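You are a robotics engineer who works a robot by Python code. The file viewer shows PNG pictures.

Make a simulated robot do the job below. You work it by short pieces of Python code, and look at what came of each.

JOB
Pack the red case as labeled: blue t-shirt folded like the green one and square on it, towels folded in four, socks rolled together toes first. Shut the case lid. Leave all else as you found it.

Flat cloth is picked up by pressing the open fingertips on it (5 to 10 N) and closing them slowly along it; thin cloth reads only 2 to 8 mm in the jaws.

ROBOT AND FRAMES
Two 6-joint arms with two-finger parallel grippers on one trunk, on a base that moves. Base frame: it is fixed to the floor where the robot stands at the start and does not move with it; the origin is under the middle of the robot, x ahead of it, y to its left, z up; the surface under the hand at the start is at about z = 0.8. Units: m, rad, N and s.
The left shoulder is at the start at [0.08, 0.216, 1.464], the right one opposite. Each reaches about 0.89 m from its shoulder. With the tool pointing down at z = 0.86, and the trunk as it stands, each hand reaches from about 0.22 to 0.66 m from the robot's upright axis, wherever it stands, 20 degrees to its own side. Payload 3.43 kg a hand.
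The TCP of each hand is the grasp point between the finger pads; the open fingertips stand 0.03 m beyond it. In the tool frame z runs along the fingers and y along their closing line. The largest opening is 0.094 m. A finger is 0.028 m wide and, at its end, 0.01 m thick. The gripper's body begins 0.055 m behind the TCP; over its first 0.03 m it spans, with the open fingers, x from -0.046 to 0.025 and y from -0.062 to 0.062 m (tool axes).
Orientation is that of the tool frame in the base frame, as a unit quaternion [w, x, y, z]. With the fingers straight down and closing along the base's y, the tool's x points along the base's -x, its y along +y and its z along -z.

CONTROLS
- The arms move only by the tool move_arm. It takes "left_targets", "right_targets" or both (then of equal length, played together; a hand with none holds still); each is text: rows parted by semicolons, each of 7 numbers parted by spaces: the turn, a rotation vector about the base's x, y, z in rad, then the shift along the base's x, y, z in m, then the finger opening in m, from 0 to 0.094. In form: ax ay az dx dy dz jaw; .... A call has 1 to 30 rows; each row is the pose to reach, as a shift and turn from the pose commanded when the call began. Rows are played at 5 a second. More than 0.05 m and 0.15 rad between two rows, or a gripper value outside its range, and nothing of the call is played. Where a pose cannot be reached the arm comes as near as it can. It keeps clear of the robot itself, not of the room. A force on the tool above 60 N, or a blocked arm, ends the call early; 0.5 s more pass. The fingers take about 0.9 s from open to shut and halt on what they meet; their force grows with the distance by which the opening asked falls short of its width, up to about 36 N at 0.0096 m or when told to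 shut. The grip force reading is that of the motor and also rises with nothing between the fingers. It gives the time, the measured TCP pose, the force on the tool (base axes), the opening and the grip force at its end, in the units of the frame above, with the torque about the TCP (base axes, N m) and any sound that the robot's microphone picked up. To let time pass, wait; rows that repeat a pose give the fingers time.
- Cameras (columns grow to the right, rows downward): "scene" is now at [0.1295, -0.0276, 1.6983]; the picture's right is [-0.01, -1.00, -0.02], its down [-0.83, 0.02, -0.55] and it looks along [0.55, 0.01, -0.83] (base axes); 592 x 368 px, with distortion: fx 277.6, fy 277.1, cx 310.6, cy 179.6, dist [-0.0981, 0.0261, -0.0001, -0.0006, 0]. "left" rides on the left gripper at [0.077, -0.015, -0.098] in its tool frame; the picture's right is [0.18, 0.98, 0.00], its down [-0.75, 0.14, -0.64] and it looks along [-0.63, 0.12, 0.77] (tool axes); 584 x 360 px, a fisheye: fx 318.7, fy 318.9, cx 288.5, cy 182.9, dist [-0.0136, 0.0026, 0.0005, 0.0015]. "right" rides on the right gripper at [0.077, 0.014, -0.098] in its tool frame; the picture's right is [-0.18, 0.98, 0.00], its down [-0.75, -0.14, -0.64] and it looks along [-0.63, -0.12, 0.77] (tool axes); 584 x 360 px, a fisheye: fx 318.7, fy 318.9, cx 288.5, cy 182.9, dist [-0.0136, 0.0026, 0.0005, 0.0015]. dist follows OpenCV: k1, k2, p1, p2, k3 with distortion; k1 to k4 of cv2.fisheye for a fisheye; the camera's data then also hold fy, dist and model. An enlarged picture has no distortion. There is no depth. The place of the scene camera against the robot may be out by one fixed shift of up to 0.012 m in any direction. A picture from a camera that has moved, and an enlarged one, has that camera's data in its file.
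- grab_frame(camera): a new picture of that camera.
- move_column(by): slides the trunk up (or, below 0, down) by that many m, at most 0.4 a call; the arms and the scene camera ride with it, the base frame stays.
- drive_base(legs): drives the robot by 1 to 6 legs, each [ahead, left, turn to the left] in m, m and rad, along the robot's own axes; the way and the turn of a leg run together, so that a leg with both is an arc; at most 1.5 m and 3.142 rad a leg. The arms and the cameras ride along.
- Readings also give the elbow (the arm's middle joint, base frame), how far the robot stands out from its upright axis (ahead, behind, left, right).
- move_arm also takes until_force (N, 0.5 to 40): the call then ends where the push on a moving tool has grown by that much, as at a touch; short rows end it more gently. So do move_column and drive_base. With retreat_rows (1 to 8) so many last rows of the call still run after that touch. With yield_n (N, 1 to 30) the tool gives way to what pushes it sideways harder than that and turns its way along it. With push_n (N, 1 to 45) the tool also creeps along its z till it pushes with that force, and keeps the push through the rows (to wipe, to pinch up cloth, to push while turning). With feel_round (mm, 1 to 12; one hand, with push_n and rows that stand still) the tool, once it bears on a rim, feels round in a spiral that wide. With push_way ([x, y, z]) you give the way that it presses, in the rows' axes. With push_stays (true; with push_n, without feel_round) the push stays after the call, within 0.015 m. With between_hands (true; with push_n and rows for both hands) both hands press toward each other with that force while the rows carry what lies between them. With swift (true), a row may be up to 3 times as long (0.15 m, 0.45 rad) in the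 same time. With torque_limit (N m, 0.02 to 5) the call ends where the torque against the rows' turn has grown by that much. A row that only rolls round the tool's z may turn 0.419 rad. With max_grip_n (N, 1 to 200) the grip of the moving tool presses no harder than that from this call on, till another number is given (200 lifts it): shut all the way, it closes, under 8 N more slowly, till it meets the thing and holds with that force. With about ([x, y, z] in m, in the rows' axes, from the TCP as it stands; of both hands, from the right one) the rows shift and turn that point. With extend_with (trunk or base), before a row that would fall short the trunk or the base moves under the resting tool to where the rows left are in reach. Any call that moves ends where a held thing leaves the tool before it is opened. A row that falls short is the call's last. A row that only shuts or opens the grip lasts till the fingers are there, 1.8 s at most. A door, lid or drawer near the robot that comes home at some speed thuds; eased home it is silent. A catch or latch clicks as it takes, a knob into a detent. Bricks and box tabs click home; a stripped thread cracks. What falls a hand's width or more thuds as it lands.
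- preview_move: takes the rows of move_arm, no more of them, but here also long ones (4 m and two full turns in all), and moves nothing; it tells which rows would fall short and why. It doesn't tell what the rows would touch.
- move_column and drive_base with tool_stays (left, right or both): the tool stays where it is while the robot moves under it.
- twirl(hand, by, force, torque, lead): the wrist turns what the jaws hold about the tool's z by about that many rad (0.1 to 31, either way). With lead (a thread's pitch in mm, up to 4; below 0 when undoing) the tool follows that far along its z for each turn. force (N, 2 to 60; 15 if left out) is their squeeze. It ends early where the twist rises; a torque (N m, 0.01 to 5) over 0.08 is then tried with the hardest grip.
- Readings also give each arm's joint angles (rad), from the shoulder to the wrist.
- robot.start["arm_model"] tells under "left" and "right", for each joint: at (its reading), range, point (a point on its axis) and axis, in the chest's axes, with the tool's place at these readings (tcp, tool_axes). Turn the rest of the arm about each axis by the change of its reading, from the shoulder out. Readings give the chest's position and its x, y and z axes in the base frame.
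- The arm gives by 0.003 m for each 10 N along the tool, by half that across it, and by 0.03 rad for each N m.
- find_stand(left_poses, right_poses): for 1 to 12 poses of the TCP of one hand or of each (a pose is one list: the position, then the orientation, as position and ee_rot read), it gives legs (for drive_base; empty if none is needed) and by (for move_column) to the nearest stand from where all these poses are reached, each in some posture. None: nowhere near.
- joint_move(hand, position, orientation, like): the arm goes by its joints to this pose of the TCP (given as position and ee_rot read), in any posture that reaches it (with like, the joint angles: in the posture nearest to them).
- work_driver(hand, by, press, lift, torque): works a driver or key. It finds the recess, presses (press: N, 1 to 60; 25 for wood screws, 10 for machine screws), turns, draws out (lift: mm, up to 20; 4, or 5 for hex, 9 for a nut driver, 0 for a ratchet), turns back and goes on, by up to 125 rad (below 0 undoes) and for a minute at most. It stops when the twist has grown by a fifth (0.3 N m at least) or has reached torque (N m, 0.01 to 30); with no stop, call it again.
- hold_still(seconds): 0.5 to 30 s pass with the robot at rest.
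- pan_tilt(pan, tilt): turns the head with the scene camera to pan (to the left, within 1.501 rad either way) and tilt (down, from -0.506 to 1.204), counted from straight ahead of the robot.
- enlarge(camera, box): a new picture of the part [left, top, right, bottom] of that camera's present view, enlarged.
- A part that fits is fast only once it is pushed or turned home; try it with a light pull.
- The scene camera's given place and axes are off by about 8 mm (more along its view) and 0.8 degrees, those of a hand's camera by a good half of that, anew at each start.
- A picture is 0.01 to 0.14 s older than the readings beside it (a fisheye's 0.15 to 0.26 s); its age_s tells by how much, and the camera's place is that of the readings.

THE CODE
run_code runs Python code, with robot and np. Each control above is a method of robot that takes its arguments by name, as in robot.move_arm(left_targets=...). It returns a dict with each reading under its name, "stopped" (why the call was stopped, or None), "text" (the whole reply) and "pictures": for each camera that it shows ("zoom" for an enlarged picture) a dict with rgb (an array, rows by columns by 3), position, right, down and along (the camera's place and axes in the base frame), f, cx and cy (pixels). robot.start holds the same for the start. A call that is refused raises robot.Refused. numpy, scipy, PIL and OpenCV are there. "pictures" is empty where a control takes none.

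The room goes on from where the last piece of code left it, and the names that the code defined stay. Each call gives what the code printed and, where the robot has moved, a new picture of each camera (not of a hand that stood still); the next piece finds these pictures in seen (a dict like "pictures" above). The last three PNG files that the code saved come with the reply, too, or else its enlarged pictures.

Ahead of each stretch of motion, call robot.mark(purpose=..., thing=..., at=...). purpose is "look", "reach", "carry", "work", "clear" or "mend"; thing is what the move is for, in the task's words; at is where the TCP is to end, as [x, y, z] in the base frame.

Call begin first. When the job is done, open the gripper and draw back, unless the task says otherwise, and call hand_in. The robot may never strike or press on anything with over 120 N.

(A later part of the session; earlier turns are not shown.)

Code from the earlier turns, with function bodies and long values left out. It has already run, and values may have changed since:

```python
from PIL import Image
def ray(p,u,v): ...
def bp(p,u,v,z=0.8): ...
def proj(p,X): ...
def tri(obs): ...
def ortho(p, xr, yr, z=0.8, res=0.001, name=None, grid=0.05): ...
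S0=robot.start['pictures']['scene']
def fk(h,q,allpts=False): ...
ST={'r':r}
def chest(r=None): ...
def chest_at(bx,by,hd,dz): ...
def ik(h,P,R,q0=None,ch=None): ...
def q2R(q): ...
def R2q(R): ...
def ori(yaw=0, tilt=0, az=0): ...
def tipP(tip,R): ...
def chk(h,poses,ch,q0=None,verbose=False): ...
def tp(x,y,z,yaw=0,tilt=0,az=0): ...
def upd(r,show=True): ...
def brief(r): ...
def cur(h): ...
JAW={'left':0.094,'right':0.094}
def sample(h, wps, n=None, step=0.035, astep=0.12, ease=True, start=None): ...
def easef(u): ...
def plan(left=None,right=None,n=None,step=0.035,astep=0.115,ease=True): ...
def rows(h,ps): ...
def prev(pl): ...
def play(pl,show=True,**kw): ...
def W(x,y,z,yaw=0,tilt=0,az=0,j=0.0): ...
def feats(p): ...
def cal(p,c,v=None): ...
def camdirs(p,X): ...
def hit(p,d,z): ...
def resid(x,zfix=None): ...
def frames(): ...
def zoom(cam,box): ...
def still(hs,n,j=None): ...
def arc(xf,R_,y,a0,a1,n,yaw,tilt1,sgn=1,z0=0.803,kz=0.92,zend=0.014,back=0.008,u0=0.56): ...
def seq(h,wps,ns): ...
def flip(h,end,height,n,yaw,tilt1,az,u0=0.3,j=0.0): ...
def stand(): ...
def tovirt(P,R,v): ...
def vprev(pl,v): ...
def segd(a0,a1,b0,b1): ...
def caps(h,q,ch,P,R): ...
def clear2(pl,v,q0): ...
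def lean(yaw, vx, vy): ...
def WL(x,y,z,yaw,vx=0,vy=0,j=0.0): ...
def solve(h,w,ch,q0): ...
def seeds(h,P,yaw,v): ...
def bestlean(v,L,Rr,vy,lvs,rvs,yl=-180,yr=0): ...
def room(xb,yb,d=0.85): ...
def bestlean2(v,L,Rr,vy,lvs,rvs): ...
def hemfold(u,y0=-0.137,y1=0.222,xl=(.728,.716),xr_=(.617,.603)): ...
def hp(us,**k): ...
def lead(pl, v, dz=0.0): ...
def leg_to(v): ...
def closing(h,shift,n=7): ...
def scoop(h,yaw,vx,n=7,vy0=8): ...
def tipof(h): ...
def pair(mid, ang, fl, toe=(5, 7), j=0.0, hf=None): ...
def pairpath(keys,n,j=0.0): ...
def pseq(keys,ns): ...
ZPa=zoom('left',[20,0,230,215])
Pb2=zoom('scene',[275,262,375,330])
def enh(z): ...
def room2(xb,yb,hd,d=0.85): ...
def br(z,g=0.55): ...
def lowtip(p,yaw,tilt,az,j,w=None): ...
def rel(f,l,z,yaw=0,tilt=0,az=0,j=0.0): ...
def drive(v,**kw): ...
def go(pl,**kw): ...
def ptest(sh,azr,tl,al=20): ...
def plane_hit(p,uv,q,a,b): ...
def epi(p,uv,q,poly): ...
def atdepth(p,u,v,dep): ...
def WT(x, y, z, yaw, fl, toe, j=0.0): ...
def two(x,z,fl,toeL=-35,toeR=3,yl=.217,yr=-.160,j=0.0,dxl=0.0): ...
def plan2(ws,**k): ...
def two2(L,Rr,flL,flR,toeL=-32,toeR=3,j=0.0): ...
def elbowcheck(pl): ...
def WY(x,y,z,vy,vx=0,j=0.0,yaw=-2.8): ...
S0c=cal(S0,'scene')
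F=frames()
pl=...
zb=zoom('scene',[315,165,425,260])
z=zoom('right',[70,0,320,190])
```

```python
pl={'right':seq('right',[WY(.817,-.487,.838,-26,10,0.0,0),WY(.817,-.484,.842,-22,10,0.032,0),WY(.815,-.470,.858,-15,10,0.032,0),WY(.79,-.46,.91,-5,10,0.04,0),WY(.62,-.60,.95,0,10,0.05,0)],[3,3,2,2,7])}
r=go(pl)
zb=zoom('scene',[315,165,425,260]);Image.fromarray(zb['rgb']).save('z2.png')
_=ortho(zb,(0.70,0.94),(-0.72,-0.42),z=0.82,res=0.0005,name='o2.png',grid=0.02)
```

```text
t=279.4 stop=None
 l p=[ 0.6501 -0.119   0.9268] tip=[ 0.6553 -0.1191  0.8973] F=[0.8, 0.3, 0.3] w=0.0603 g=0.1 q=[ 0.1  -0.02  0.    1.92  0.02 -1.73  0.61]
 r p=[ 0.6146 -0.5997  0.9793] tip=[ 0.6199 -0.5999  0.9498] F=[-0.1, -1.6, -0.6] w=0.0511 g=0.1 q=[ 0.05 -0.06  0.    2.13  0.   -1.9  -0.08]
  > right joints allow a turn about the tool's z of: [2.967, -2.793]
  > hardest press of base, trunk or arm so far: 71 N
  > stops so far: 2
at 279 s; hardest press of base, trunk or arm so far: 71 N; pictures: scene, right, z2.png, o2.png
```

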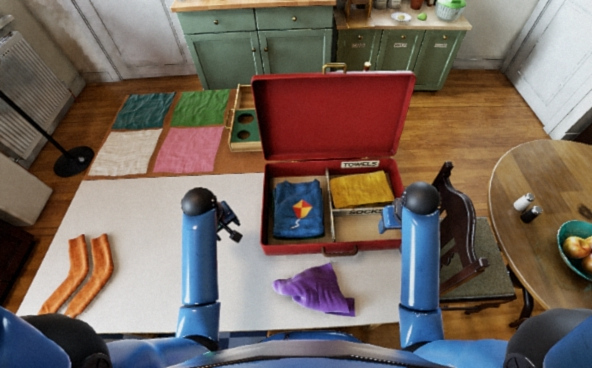

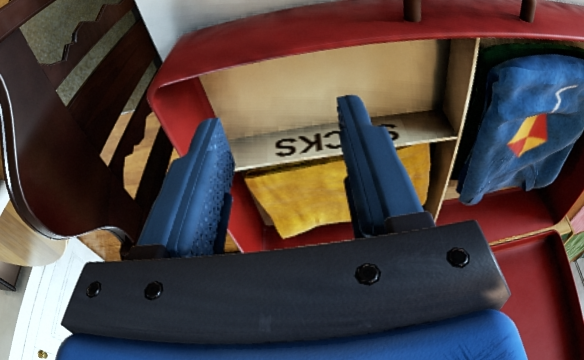

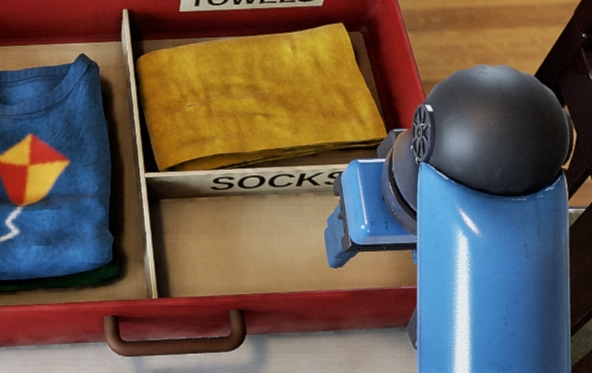

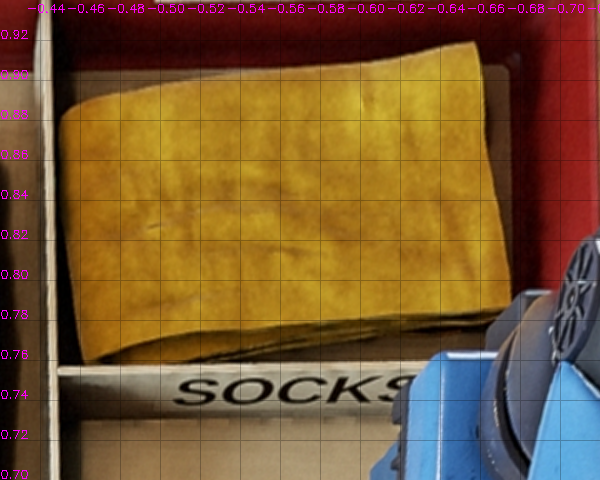

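```python
ZP3=zoom('scene',[265,255,365,325]);Image.fromarray(ZP3['rgb']).save('z1.png')
_=ortho(ZP3,(0.37,0.63),(-0.56,-0.21),z=0.804,res=0.0005,name='o1.png',grid=0.02)
print('A',tri([(ZPa,527,466),(Pb2,370,47)]),'D',bp(Pb2,496,326,0.803),'E',bp(Pb2,489,228,0.806))
```

```text
A (array([ 0.5743, -0.4305,  0.8077]), [0.0012566060513155113, 0.0012566060513154148]) D [ 0.4118 -0.493   0.803 ] E [ 0.4642 -0.4946  0.806 ]
at 279 s; hardest press of base, trunk or arm so far: 71 N; pictures: z1.png, o1.png
```

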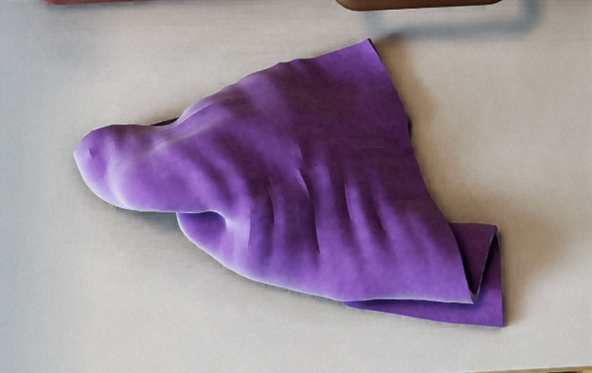

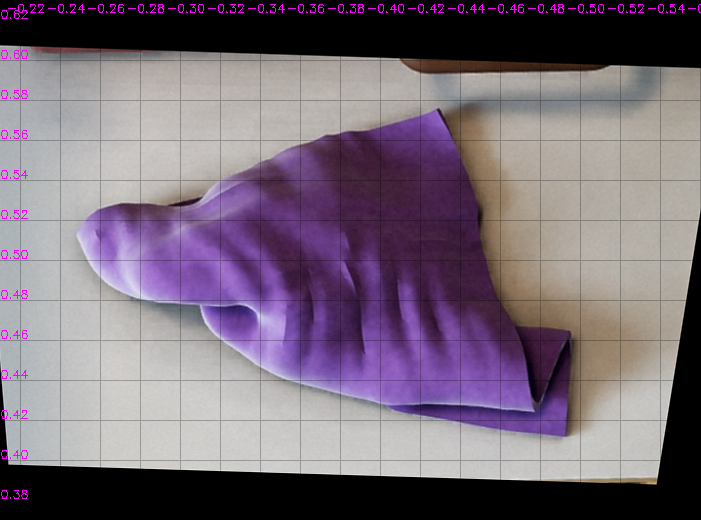

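```python
robot.mark(purpose='reach',thing='purple towel, top corner',at=[0.556,-0.42,0.835])
r=drive((0.10,-0.17,np.radians(-28)))
yA=16
pl=plan(left=[WL(.55,-.34,.90,25,6,0,.03),WL(.553,-.420,.845,yA,6,0,.028)],right=[W(.40,-.62,.93,0,0,0,.028)])
r=go(pl)
F=frames();z=zoom('left',[140,0,440,240]);Image.fromarray(z['rgb']).save('z1.png')
_=ortho(F['left'],(0.48,0.63),(-0.50,-0.34),z=0.806,res=0.0003,name='o1.png',grid=0.01)
```

```text
t=281.9 stop=None
 l p=[ 0.6166 -0.1689  0.929 ] tip=[ 0.6212 -0.1714  0.8995] F=[1.3, 1.5, 0.0] w=0.0603 g=0.0 q=[ 0.15 -0.04  0.    1.94  0.04 -1.71  0.56]
 r p=[ 0.3693 -0.5827  0.9807] tip=[ 0.3739 -0.5851  0.9512] F=[-0.4, -1.1, -0.5] w=0.0511 g=0.1 q=[ 0.   -0.08  0.    2.16 -0.01 -1.9  -0.04]
  > hardest press of base, trunk or arm so far: 71 N
  > stops so far: 2
stand [ 0.1007 -0.1737 -0.482  -0.0387]
t=284.8 stop=None
 l p=[ 0.552  -0.4203  0.8733] tip=[ 0.5551 -0.4202  0.8435] F=[0.8, 1.1, -0.5] w=0.0296 g=0.1 q=[-0.49  0.29  0.    1.36 -0.08 -1.58  1.25]
 r p=[ 0.3998 -0.6195  0.9589] tip=[ 0.3999 -0.6194  0.9289] F=[-0.4, -0.5, 0.6] w=0.0292 g=0.0 q=[ 0.05  0.12  0.    1.89 -0.01 -1.99 -0.55]
  > left joints allow a turn about the tool's z of: [4.189, -1.745]
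  > right joints allow a turn about the tool's z of: [3.491, -2.269]
  > hardest press of base, trunk or arm so far: 71 N
  > stops so far: 2
at 285 s; hardest press of base, trunk or arm so far: 71 N; pictures: scene, right, left, z1.png, o1.png
```

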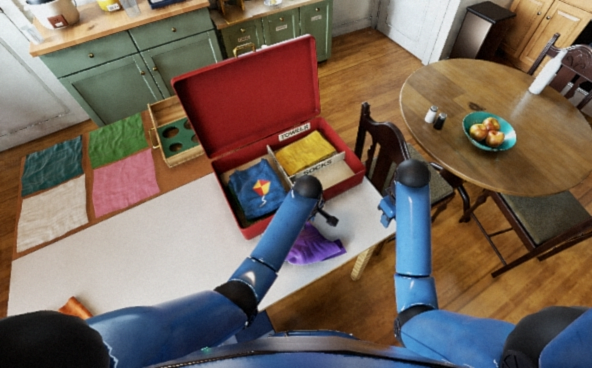

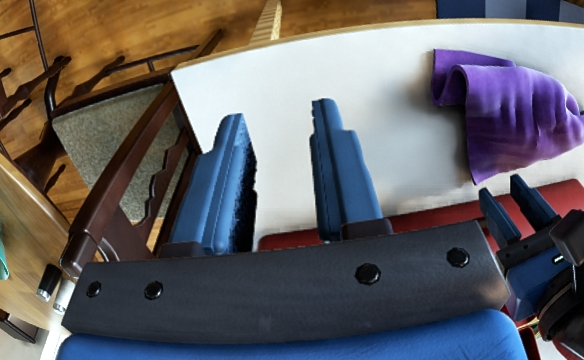

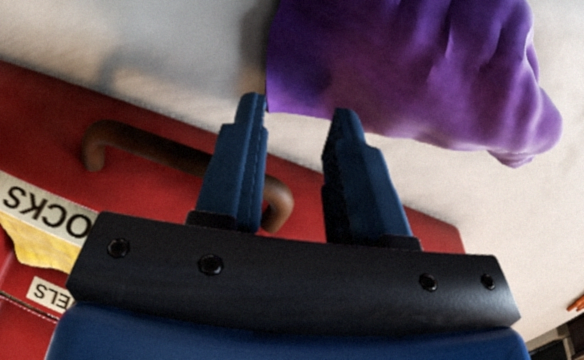

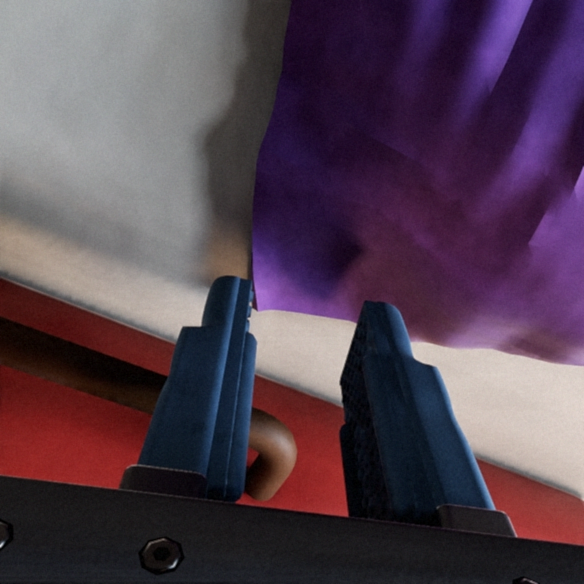

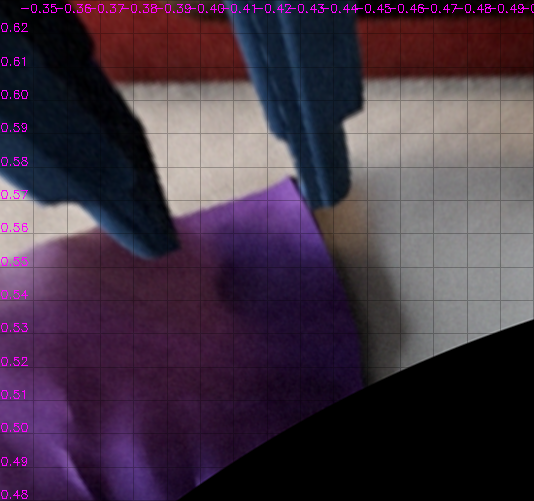

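```python
r=go(plan(left=[WL(.546,-.429,.83,20,6,0,.034),WL(.546,-.429,.805,20,6,2,.034)],n=4),show=False)
r=play(still(['left'],5),push_n=6)
z=zoom('left',[140,0,440,240]);Image.fromarray(z['rgb']).save('z1.png')
robot.mark(purpose='work',thing='purple towel: pinch the corner',at=[0.543,-0.415,0.832])
r=play({'left':closing('left',0.015*np.array([-0.342,0.94,0]),n=6)},push_n=6)
z=zoom('left',[140,0,440,240]);Image.fromarray(z['rgb']).save('z2.png')
```

```text
t=287.3 stop=None
 l p=[ 0.5427 -0.4298  0.8383] tip=[ 0.5458 -0.4288  0.8085] F=[1.1, -1.1, 5.8] w=0.0344 g=0.0 q=[-0.52  0.33  0.    1.19 -0.1  -1.48  1.37]
 r p=[ 0.4002 -0.6192  0.9589] tip=[ 0.4003 -0.6191  0.9289] F=[-0.4, -0.4, 0.7] w=0.0292 g=0.0 q=[ 0.05  0.12  0.    1.88 -0.01 -1.99 -0.54]
  > left joints allow a turn about the tool's z of: [4.363, -1.571]
  > hardest press of base, trunk or arm so far: 71 N
  > stops so far: 2
t=289.1 stop=None
 l p=[ 0.5378 -0.4168  0.8382] tip=[ 0.541  -0.4159  0.8084] F=[-0.5, -1.2, 6.6] w=0.0004 g=0.2 q=[-0.52  0.29  0.    1.26 -0.1  -1.5   1.36]
 r p=[ 0.3998 -0.6194  0.959 ] tip=[ 0.3999 -0.6193  0.929 ] F=[-0.4, -0.2, 0.6] w=0.0292 g=0.0 q=[ 0.05  0.12  0.    1.88 -0.01 -1.99 -0.54]
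  > left joints allow a turn about the tool's z of: [4.363, -1.571]
  > hardest press of base, trunk or arm so far: 71 N
  > stops so far: 2
at 289 s; hardest press of base, trunk or arm so far: 71 N; pictures: scene, left, z1.png, z2.png
```

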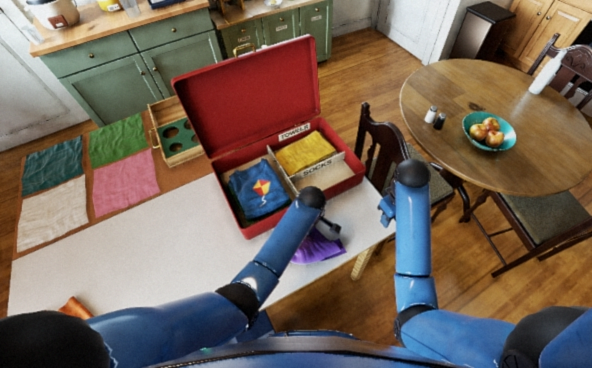

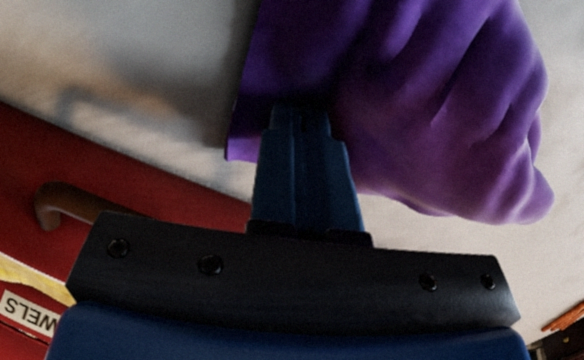

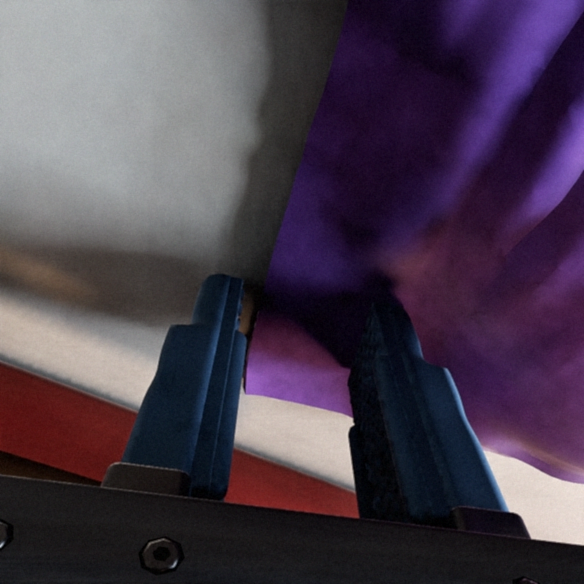

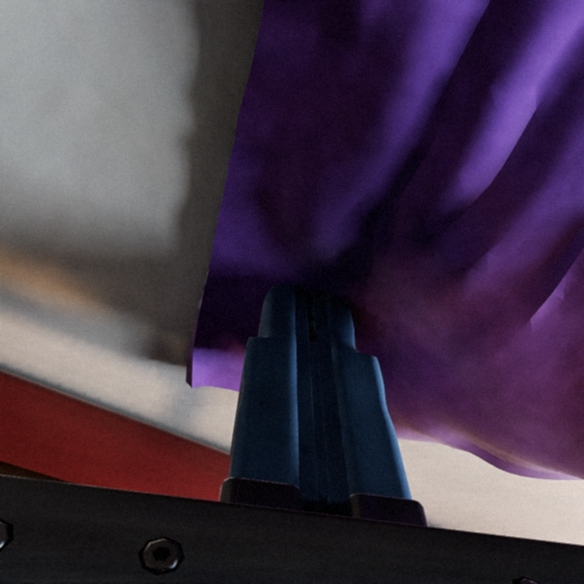

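```python
z=zoom('right',[415,30,584,215]);im=(255*(z['rgb']/255.)**0.7).astype(np.uint8);Image.fromarray(im[::-1,::-1]).save('z1.png')
z=zoom('right',[440,120,530,210]);im=(255*(z['rgb']/255.)**0.6).astype(np.uint8);Image.fromarray(im[::-1,::-1]).save('z2.png')
z=zoom('left',[190,0,290,180]);im=(255*(z['rgb']/255.)**0.6).astype(np.uint8);Image.fromarray(im[::-1,::-1]).save('z3.png')
```

```text
at 289 s; hardest press of base, trunk or arm so far: 71 N; pictures: z1.png, z2.png, z3.png
```

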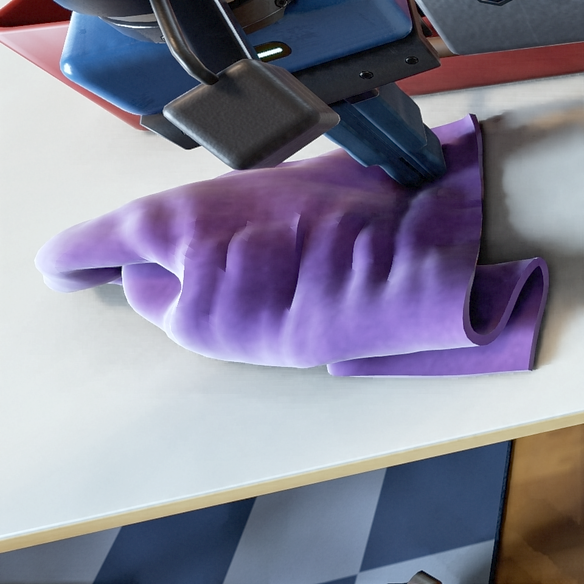

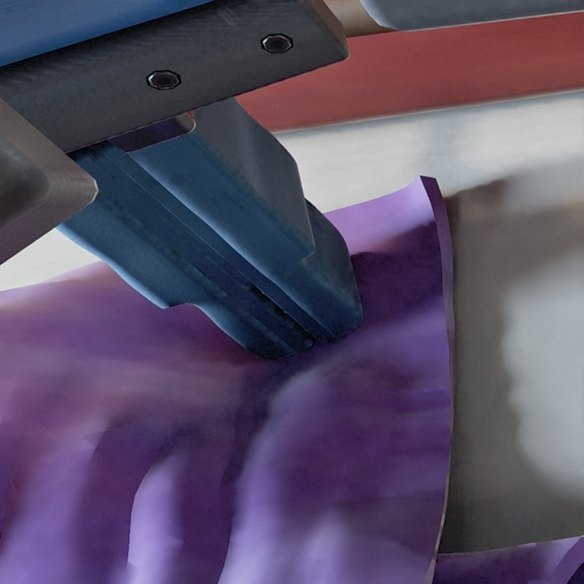

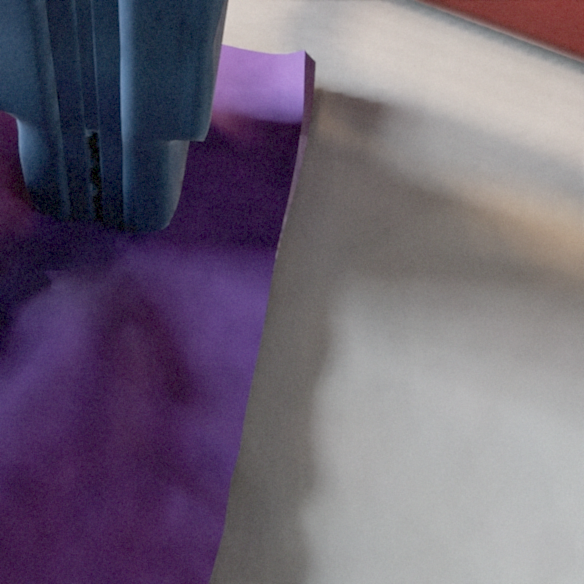

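```python
robot.mark(purpose='clear',thing='purple towel',at=[0.55,-0.15,0.98])
r=go(plan(left=[WL(.535,-.41,.88,20,6,0,.02),WL(.54,-.30,.95,0,10,0,.05),WL(.58,-.10,.97,-20,15,0,.06)],right=[W(.41,-.56,.90,0,0,0,.014),W(.421,-.497,.835,0,0,0,.0)]))
F=frames();z=zoom('right',[150,0,450,240]);Image.fromarray(z['rgb']).save('z1.png')
_=ortho(F['right'],(0.36,0.50),(-0.54,-0.40),z=0.804,res=0.00025,name='o1.png',grid=0.01)
```

```text
t=292.4 stop=None
 l p=[ 0.5712 -0.0992  0.9978] tip=[ 0.5788 -0.0991  0.9688] F=[0.4, 0.3, 0.3] w=0.0603 g=0.0 q=[ 0.26 -0.21  0.    2.31 -0.04 -1.84 -0.14]
 r p=[ 0.4216 -0.4971  0.8649] tip=[ 0.4214 -0.4972  0.8349] F=[-0.3, -0.2, 0.2] w=0.0000 g=25.8 q=[-0.28  0.01  0.    1.71 -0.02 -1.72 -0.21]
  > left joints allow a turn about the tool's z of: [2.793, -2.967]
  > right joints allow a turn about the tool's z of: [3.142, -2.618]
  > hardest press of base, trunk or arm so far: 71 N
  > stops so far: 2
at 292 s; hardest press of base, trunk or arm so far: 71 N; pictures: scene, right, left, z1.png, o1.png
```

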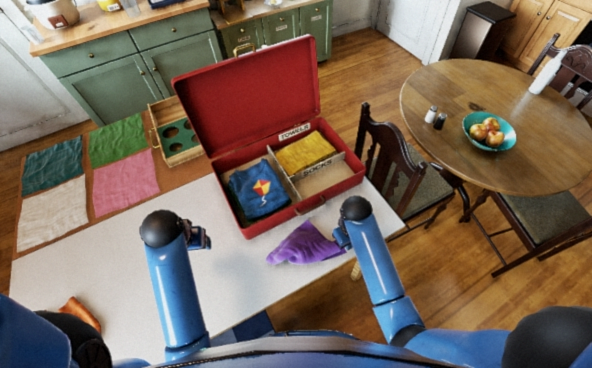

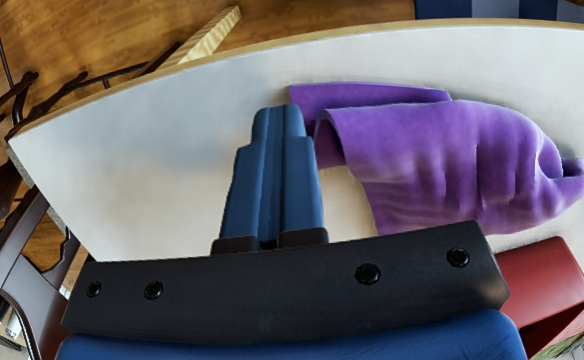

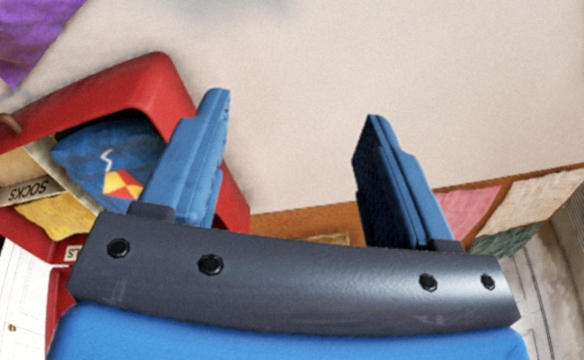

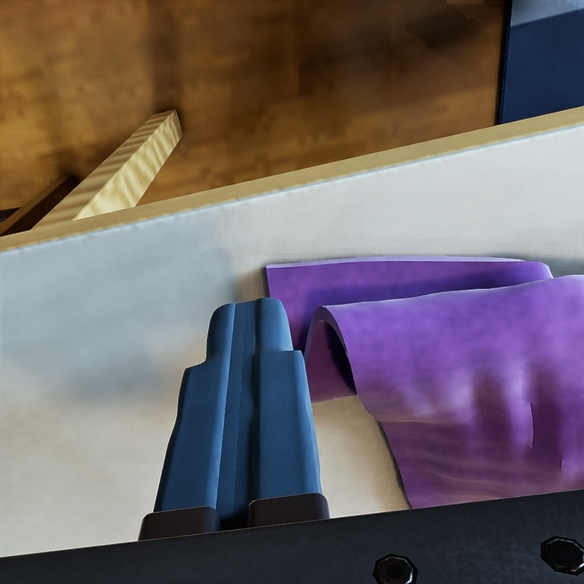

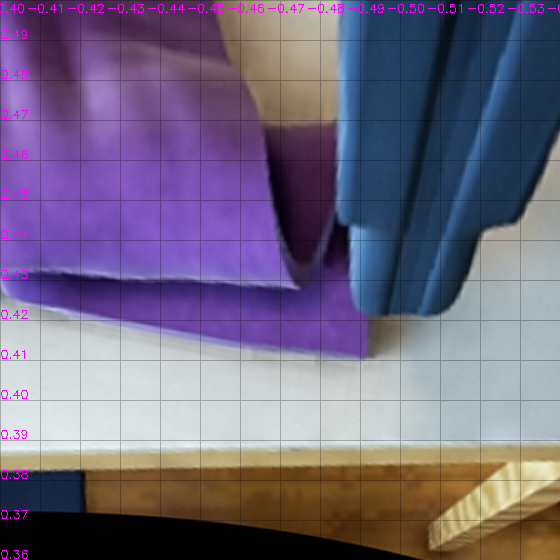

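```python
import inspect
F=frames()
print(type(F), F.keys() if hasattr(F,'keys') else None)
print(stand(), tipof('left'), tipof('right'), JAW)
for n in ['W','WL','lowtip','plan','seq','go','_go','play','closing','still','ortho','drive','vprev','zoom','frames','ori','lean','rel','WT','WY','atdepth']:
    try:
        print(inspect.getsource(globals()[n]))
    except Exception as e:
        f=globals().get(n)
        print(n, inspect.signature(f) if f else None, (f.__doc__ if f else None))
```

```text
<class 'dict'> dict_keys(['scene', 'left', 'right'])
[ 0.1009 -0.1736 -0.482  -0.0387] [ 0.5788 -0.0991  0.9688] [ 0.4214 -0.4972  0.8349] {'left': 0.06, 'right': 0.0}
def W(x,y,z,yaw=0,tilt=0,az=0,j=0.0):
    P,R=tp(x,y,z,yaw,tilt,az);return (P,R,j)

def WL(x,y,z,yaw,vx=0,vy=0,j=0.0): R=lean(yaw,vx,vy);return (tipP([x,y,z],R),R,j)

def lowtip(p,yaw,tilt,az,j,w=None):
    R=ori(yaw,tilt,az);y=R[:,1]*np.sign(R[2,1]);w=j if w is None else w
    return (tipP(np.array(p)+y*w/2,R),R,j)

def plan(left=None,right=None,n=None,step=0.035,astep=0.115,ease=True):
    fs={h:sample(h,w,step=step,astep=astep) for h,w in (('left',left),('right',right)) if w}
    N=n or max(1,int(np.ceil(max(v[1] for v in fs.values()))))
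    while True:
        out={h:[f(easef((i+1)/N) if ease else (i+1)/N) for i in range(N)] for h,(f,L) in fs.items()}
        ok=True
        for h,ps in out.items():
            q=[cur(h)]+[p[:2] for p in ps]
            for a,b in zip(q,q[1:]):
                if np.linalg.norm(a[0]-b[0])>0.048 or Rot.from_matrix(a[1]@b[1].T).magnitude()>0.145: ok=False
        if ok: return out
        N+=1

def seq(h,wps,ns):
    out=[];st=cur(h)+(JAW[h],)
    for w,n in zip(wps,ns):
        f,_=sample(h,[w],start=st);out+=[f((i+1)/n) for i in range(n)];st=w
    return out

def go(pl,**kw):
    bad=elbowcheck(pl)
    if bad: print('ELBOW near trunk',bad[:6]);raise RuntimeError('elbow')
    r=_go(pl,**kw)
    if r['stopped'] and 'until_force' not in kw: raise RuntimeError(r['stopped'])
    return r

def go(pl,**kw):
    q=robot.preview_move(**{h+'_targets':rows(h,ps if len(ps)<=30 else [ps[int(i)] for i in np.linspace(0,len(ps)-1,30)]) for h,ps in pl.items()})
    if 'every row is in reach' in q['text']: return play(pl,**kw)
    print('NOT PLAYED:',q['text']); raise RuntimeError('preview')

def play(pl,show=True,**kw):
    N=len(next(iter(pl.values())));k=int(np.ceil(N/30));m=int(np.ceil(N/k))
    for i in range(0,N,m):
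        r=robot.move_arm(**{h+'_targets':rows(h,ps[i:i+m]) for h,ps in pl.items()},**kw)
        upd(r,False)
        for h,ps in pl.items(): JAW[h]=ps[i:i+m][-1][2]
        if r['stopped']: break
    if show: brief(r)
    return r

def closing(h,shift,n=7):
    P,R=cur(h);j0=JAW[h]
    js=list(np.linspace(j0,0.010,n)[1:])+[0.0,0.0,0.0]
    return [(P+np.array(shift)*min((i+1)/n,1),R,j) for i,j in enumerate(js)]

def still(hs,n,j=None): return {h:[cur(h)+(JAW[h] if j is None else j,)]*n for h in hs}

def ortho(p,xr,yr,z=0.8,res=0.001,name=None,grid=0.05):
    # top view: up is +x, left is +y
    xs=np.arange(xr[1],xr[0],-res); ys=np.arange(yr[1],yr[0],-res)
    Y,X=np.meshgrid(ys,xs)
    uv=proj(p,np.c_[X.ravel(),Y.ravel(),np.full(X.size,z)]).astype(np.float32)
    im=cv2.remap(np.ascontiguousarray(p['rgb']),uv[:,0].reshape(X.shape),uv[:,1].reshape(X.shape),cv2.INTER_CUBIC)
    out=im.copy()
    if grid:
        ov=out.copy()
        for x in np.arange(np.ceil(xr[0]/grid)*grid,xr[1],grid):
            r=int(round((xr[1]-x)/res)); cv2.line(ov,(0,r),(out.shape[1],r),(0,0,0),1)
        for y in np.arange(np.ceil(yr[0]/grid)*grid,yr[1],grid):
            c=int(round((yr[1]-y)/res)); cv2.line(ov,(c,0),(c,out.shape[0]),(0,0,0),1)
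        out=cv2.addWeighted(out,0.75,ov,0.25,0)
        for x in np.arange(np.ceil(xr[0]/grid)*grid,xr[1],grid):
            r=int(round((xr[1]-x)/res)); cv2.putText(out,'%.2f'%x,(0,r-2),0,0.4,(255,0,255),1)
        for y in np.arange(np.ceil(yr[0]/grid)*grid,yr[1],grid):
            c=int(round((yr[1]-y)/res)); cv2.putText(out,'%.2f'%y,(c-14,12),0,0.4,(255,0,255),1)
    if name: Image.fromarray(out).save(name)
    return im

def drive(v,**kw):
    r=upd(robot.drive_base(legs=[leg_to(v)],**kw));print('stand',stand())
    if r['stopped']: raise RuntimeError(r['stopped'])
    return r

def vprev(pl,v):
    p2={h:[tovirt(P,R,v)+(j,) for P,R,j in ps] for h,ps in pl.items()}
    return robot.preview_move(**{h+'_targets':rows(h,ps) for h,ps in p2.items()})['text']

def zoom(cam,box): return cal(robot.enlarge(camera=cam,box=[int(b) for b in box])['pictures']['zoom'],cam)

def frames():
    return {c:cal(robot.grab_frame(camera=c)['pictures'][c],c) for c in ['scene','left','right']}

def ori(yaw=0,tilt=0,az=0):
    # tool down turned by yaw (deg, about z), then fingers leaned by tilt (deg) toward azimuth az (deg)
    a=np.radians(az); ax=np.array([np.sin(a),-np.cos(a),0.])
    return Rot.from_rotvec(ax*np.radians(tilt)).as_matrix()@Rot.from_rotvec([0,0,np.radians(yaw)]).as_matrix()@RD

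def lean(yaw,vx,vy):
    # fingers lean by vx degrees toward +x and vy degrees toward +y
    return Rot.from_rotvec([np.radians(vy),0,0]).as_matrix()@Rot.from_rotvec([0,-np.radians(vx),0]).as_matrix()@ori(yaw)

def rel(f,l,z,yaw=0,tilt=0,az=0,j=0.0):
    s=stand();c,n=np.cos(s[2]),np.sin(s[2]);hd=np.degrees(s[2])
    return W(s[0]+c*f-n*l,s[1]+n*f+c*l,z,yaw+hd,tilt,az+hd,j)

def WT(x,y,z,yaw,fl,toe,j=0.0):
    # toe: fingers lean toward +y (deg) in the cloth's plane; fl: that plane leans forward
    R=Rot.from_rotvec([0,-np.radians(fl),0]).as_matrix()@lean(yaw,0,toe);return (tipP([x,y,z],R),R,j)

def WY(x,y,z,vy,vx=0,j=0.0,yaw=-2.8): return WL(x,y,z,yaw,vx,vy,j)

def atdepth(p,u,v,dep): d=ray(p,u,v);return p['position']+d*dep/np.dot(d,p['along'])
at 292 s; hardest press of base, trunk or arm so far: 71 N; pictures: none, as the robot has not moved
```

```python
Image.fromarray(F['scene']['rgb']).resize((1184,736),Image.LANCZOS).save('s.png')
Image.fromarray(F['right']['rgb']).resize((1168,720),Image.LANCZOS).save('r.png')
Image.fromarray(F['left']['rgb']).resize((1168,720),Image.LANCZOS).save('l.png')
```

```text
at 292 s; hardest press of base, trunk or arm so far: 71 N; pictures: s.png, r.png, l.png
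```

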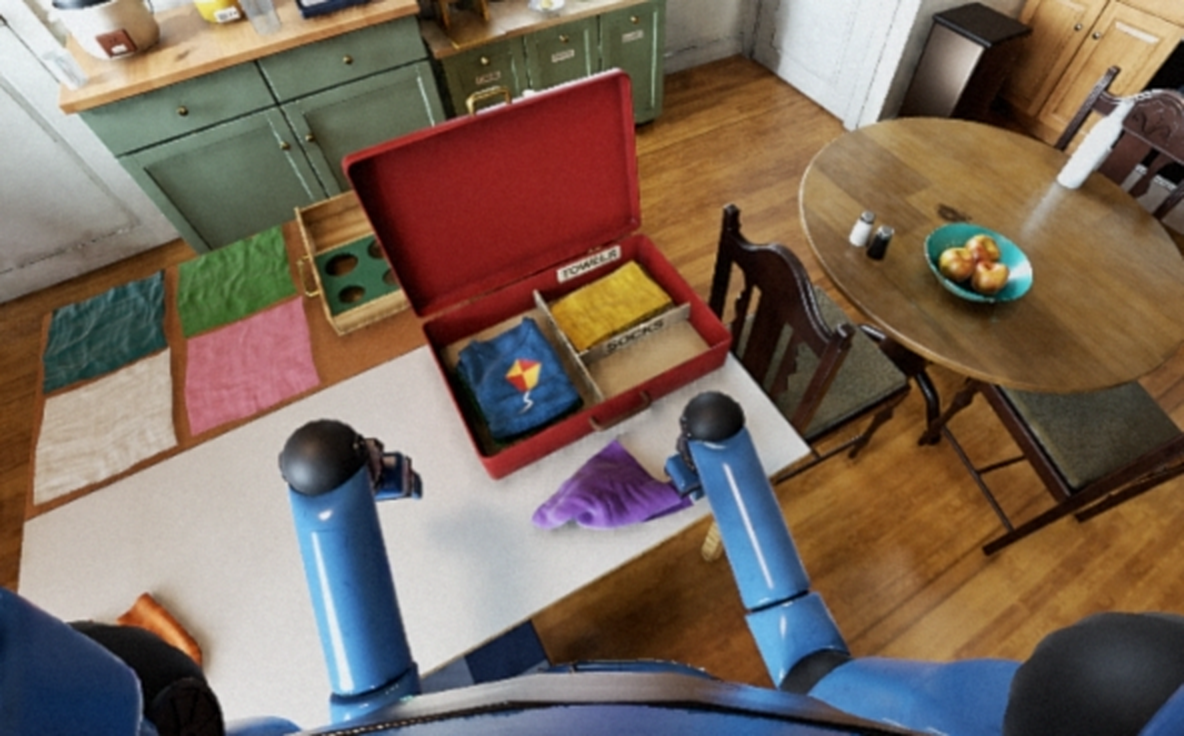

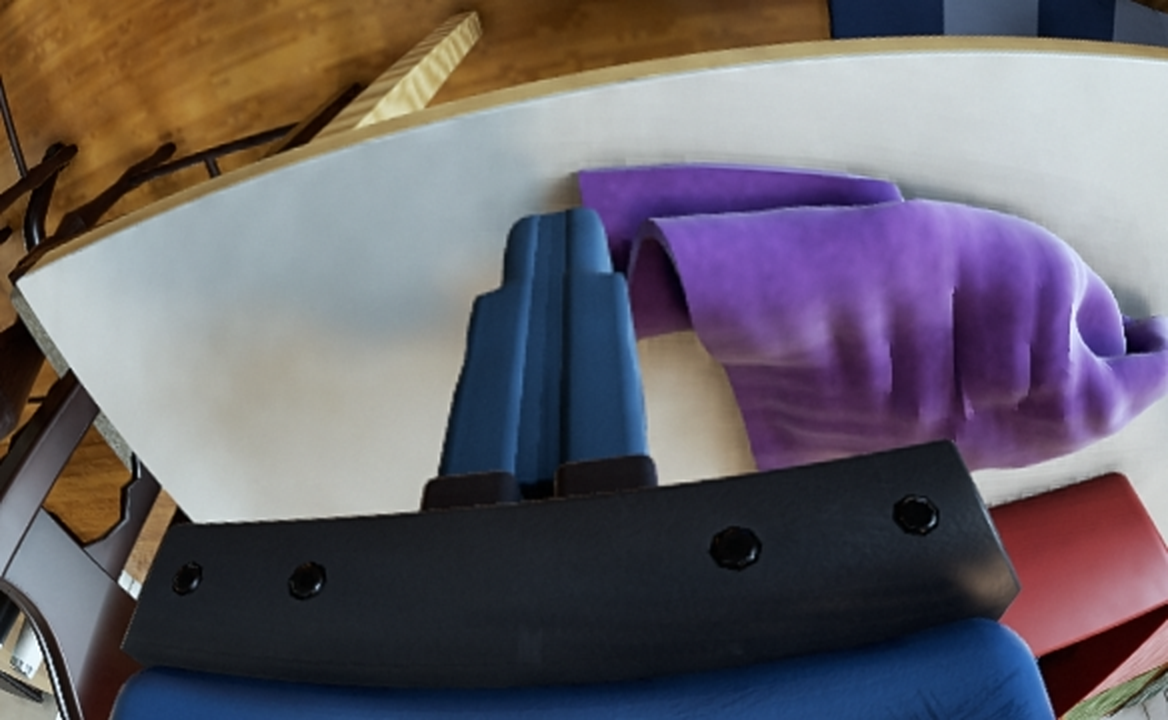

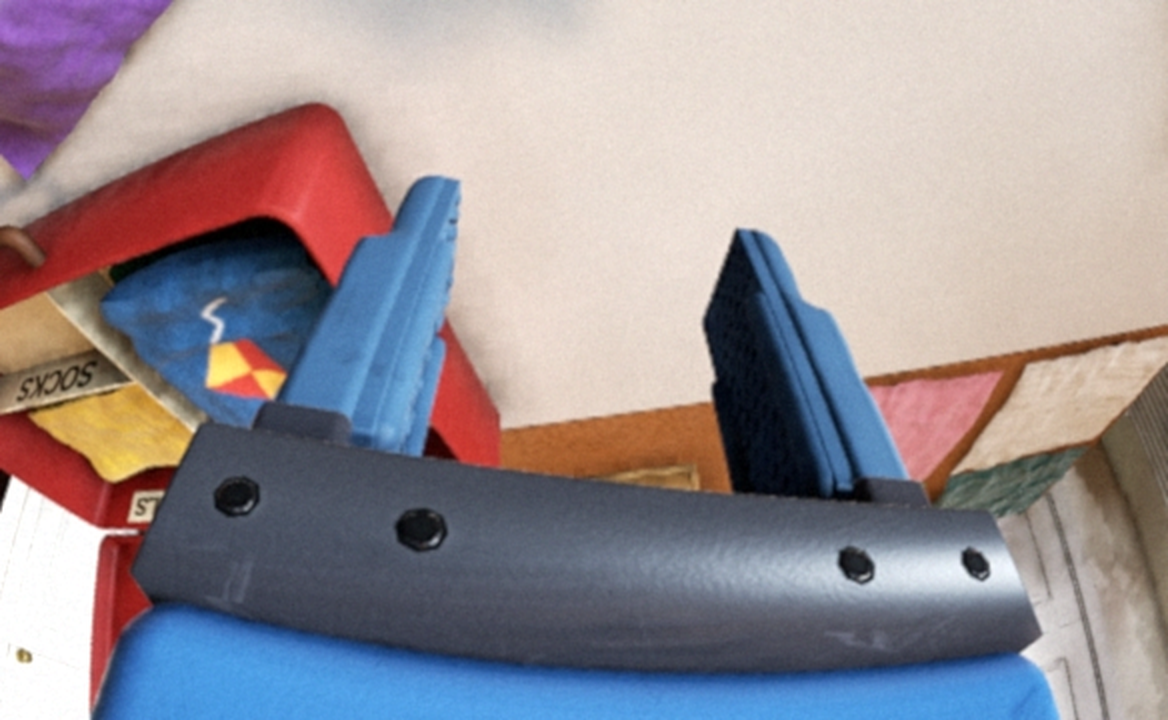

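```python
ortho(F['right'],(0.36,0.56),(-0.54,-0.24),z=0.804,res=0.0003,name='o.png',grid=0.02);
ortho(F['scene'],(0.34,0.64),(-0.56,-0.2),z=0.806,res=0.0005,name='o2.png',grid=0.05);
print(ST['r']['text'][:1500])
```

```text
time: 292.4
left_position: [0.5712, -0.0992, 0.9978]
left_ee_rot: [0.126, 0.173, 0.976, 0.024]
left_contact_force: [0.4, 0.3, 0.3]
left_torque: [0.11, 0.0, 0.15]
left_width: 0.0603
left_finger_force: 0.0
left_joint angles: [0.258, -0.211, 0.0, 2.311, -0.045, -1.843, -0.14]
left_elbow: [0.233, -0.013, 1.063]
right_position: [0.4216, -0.4971, 0.8649]
right_ee_rot: [-0.003, 0.001, 1.0, -0.002]
right_contact_force: [-0.3, -0.2, 0.2]
right_torque: [-0.01, -0.12, 0.05]
right_width: 0.0
right_finger_force: 25.8
right_joint angles: [-0.278, 0.009, 0.0, 1.707, -0.021, -1.716, -0.209]
right_elbow: [0.109, -0.411, 1.063]
left joints allow a turn about the tool's z of: [2.793, -2.967]
right joints allow a turn about the tool's z of: [3.142, -2.618]
trunk travel left (down, up): [-0.756, 0.084]
robot x, y, heading: [0.1009, -0.1736, -0.482]
stands out: [0.48, 0.41, 0.38, 0.36]
chest position: [0.1011, -0.2007, 1.4285]
chest axes: [[0.8845, -0.4664, -0.0091], [0.4665, 0.8844, 0.0156], [0.0007, -0.018, 0.9998]]
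head pan, tilt: [-0.012, 0.974]
hardest press of base, trunk or arm so far: 71 N
stops so far: 2
at 292 s; hardest press of base, trunk or arm so far: 71 N; pictures: o.png, o2.png
```

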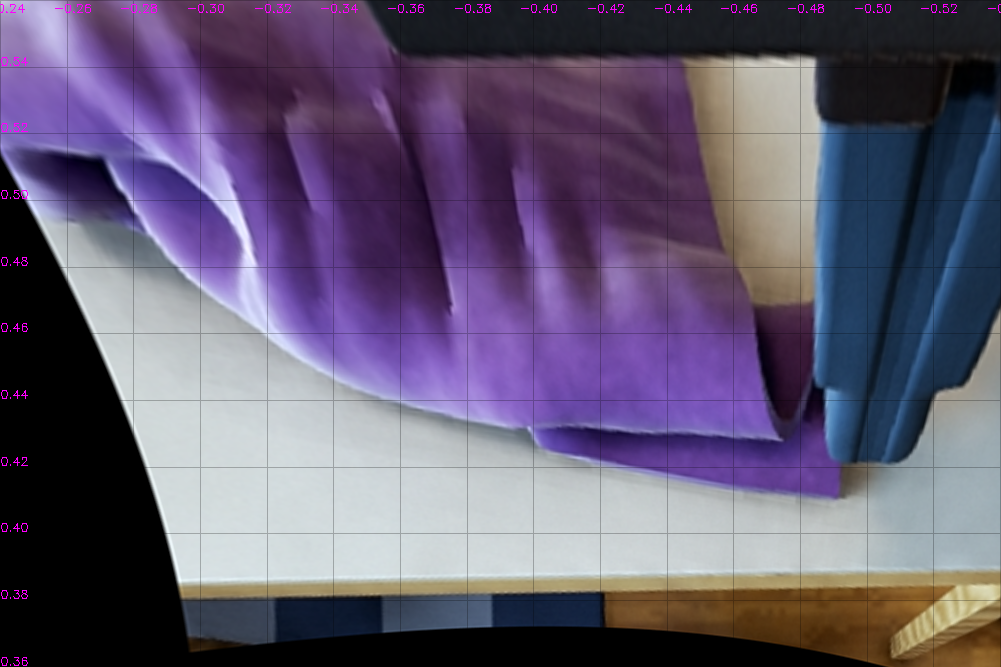

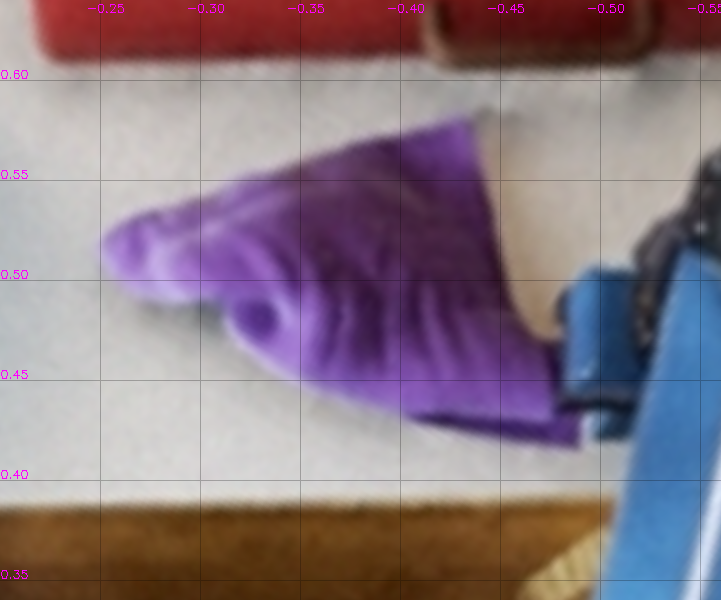

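```python
robot.mark(purpose='work',thing='purple towel corner: slide it over the table edge',at=[0.381,-0.493,0.833])
go(plan(right=[W(0.425,-0.493,0.8065,0,j=0.0)],n=3))
r=play(still(['right'],4),push_n=5)
print(tipof('right'))
F=frames();Image.fromarray(F['right']['rgb']).resize((1168,720),Image.LANCZOS).save('r.png')
```

```text
t=293.3 stop=None
 l p=[ 0.5713 -0.0994  0.9982] tip=[ 0.5789 -0.0993  0.9692] F=[-0.1, 0.1, -0.2] w=0.0603 g=0.1 q=[ 0.26 -0.21  0.    2.31 -0.04 -1.84 -0.14]
 r p=[ 0.4248 -0.4924  0.8367] tip=[ 0.425  -0.4923  0.8067] F=[-1.1, -1.0, 0.9] w=0.0000 g=25.1 q=[-0.29  0.01  0.    1.62 -0.01 -1.62 -0.2 ]
  > right joints allow a turn about the tool's z of: [3.142, -2.618]
  > hardest press of base, trunk or arm so far: 71 N
  > stops so far: 2
t=294.2 stop=None
 l p=[ 0.571  -0.0994  0.9982] tip=[ 0.5786 -0.0993  0.9692] F=[0.0, 0.1, -0.2] w=0.0603 g=0.0 q=[ 0.26 -0.21  0.    2.31 -0.04 -1.84 -0.14]
 r p=[ 0.4246 -0.4922  0.8344] tip=[ 0.4248 -0.4921  0.8044] F=[-1.2, -1.3, 1.6] w=0.0000 g=25.3 q=[-0.29  0.01  0.    1.61 -0.01 -1.61 -0.2 ]
  > right joints allow a turn about the tool's z of: [3.142, -2.618]
  > hardest press of base, trunk or arm so far: 71 N
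  > stops so far: 2
[ 0.4248 -0.4921  0.8044]
at 294 s; hardest press of base, trunk or arm so far: 71 N; pictures: scene, right, r.png
```

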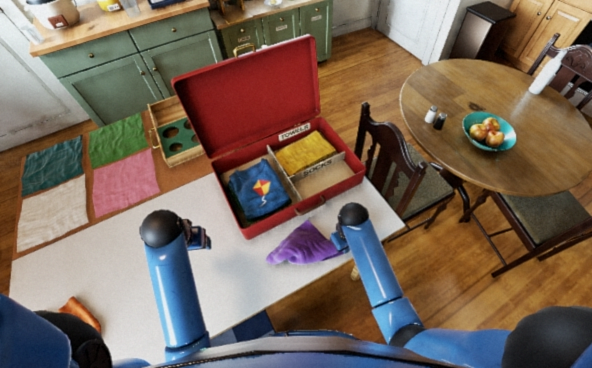

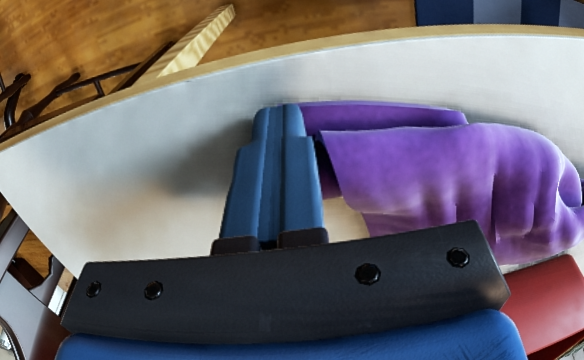

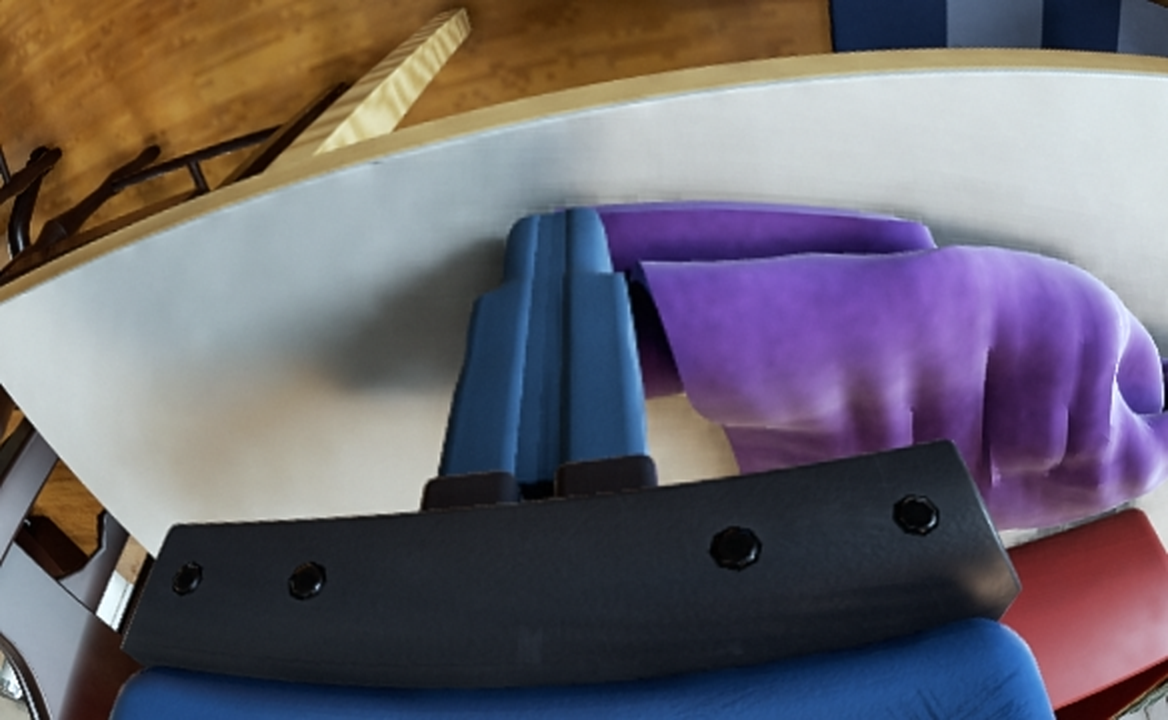

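```python
P,R=cur('right')
d=[0,0,0.004,0.012,0.022,0.031,0.038,0.042]
r=play({'right':[(P+np.array([-a,0,0]),R,0.0) for a in d]},push_n=5)
F=frames();Image.fromarray(F['right']['rgb']).resize((1168,720),Image.LANCZOS).save('r.png')
ortho(F['right'],(0.34,0.54),(-0.54,-0.24),z=0.804,res=0.0003,name='o.png',grid=0.02);
```

```text
t=296.2 stop=None
 l p=[ 0.571  -0.0991  0.9982] tip=[ 0.5786 -0.099   0.9692] F=[0.2, 0.1, -0.2] w=0.0603 g=0.1 q=[ 0.26 -0.21  0.    2.31 -0.04 -1.84 -0.14]
 r p=[ 0.3845 -0.4926  0.8329] tip=[ 0.3849 -0.4925  0.8029] F=[1.0, -0.5, 5.8] w=0.0000 g=25.3 q=[-0.26 -0.1   0.    1.72 -0.01 -1.6  -0.22]
  > right joints allow a turn about the tool's z of: [3.142, -2.618]
  > hardest press of base, trunk or arm so far: 71 N
  > stops so far: 2
at 296 s; hardest press of base, trunk or arm so far: 71 N; pictures: scene, right, r.png, o.png
```

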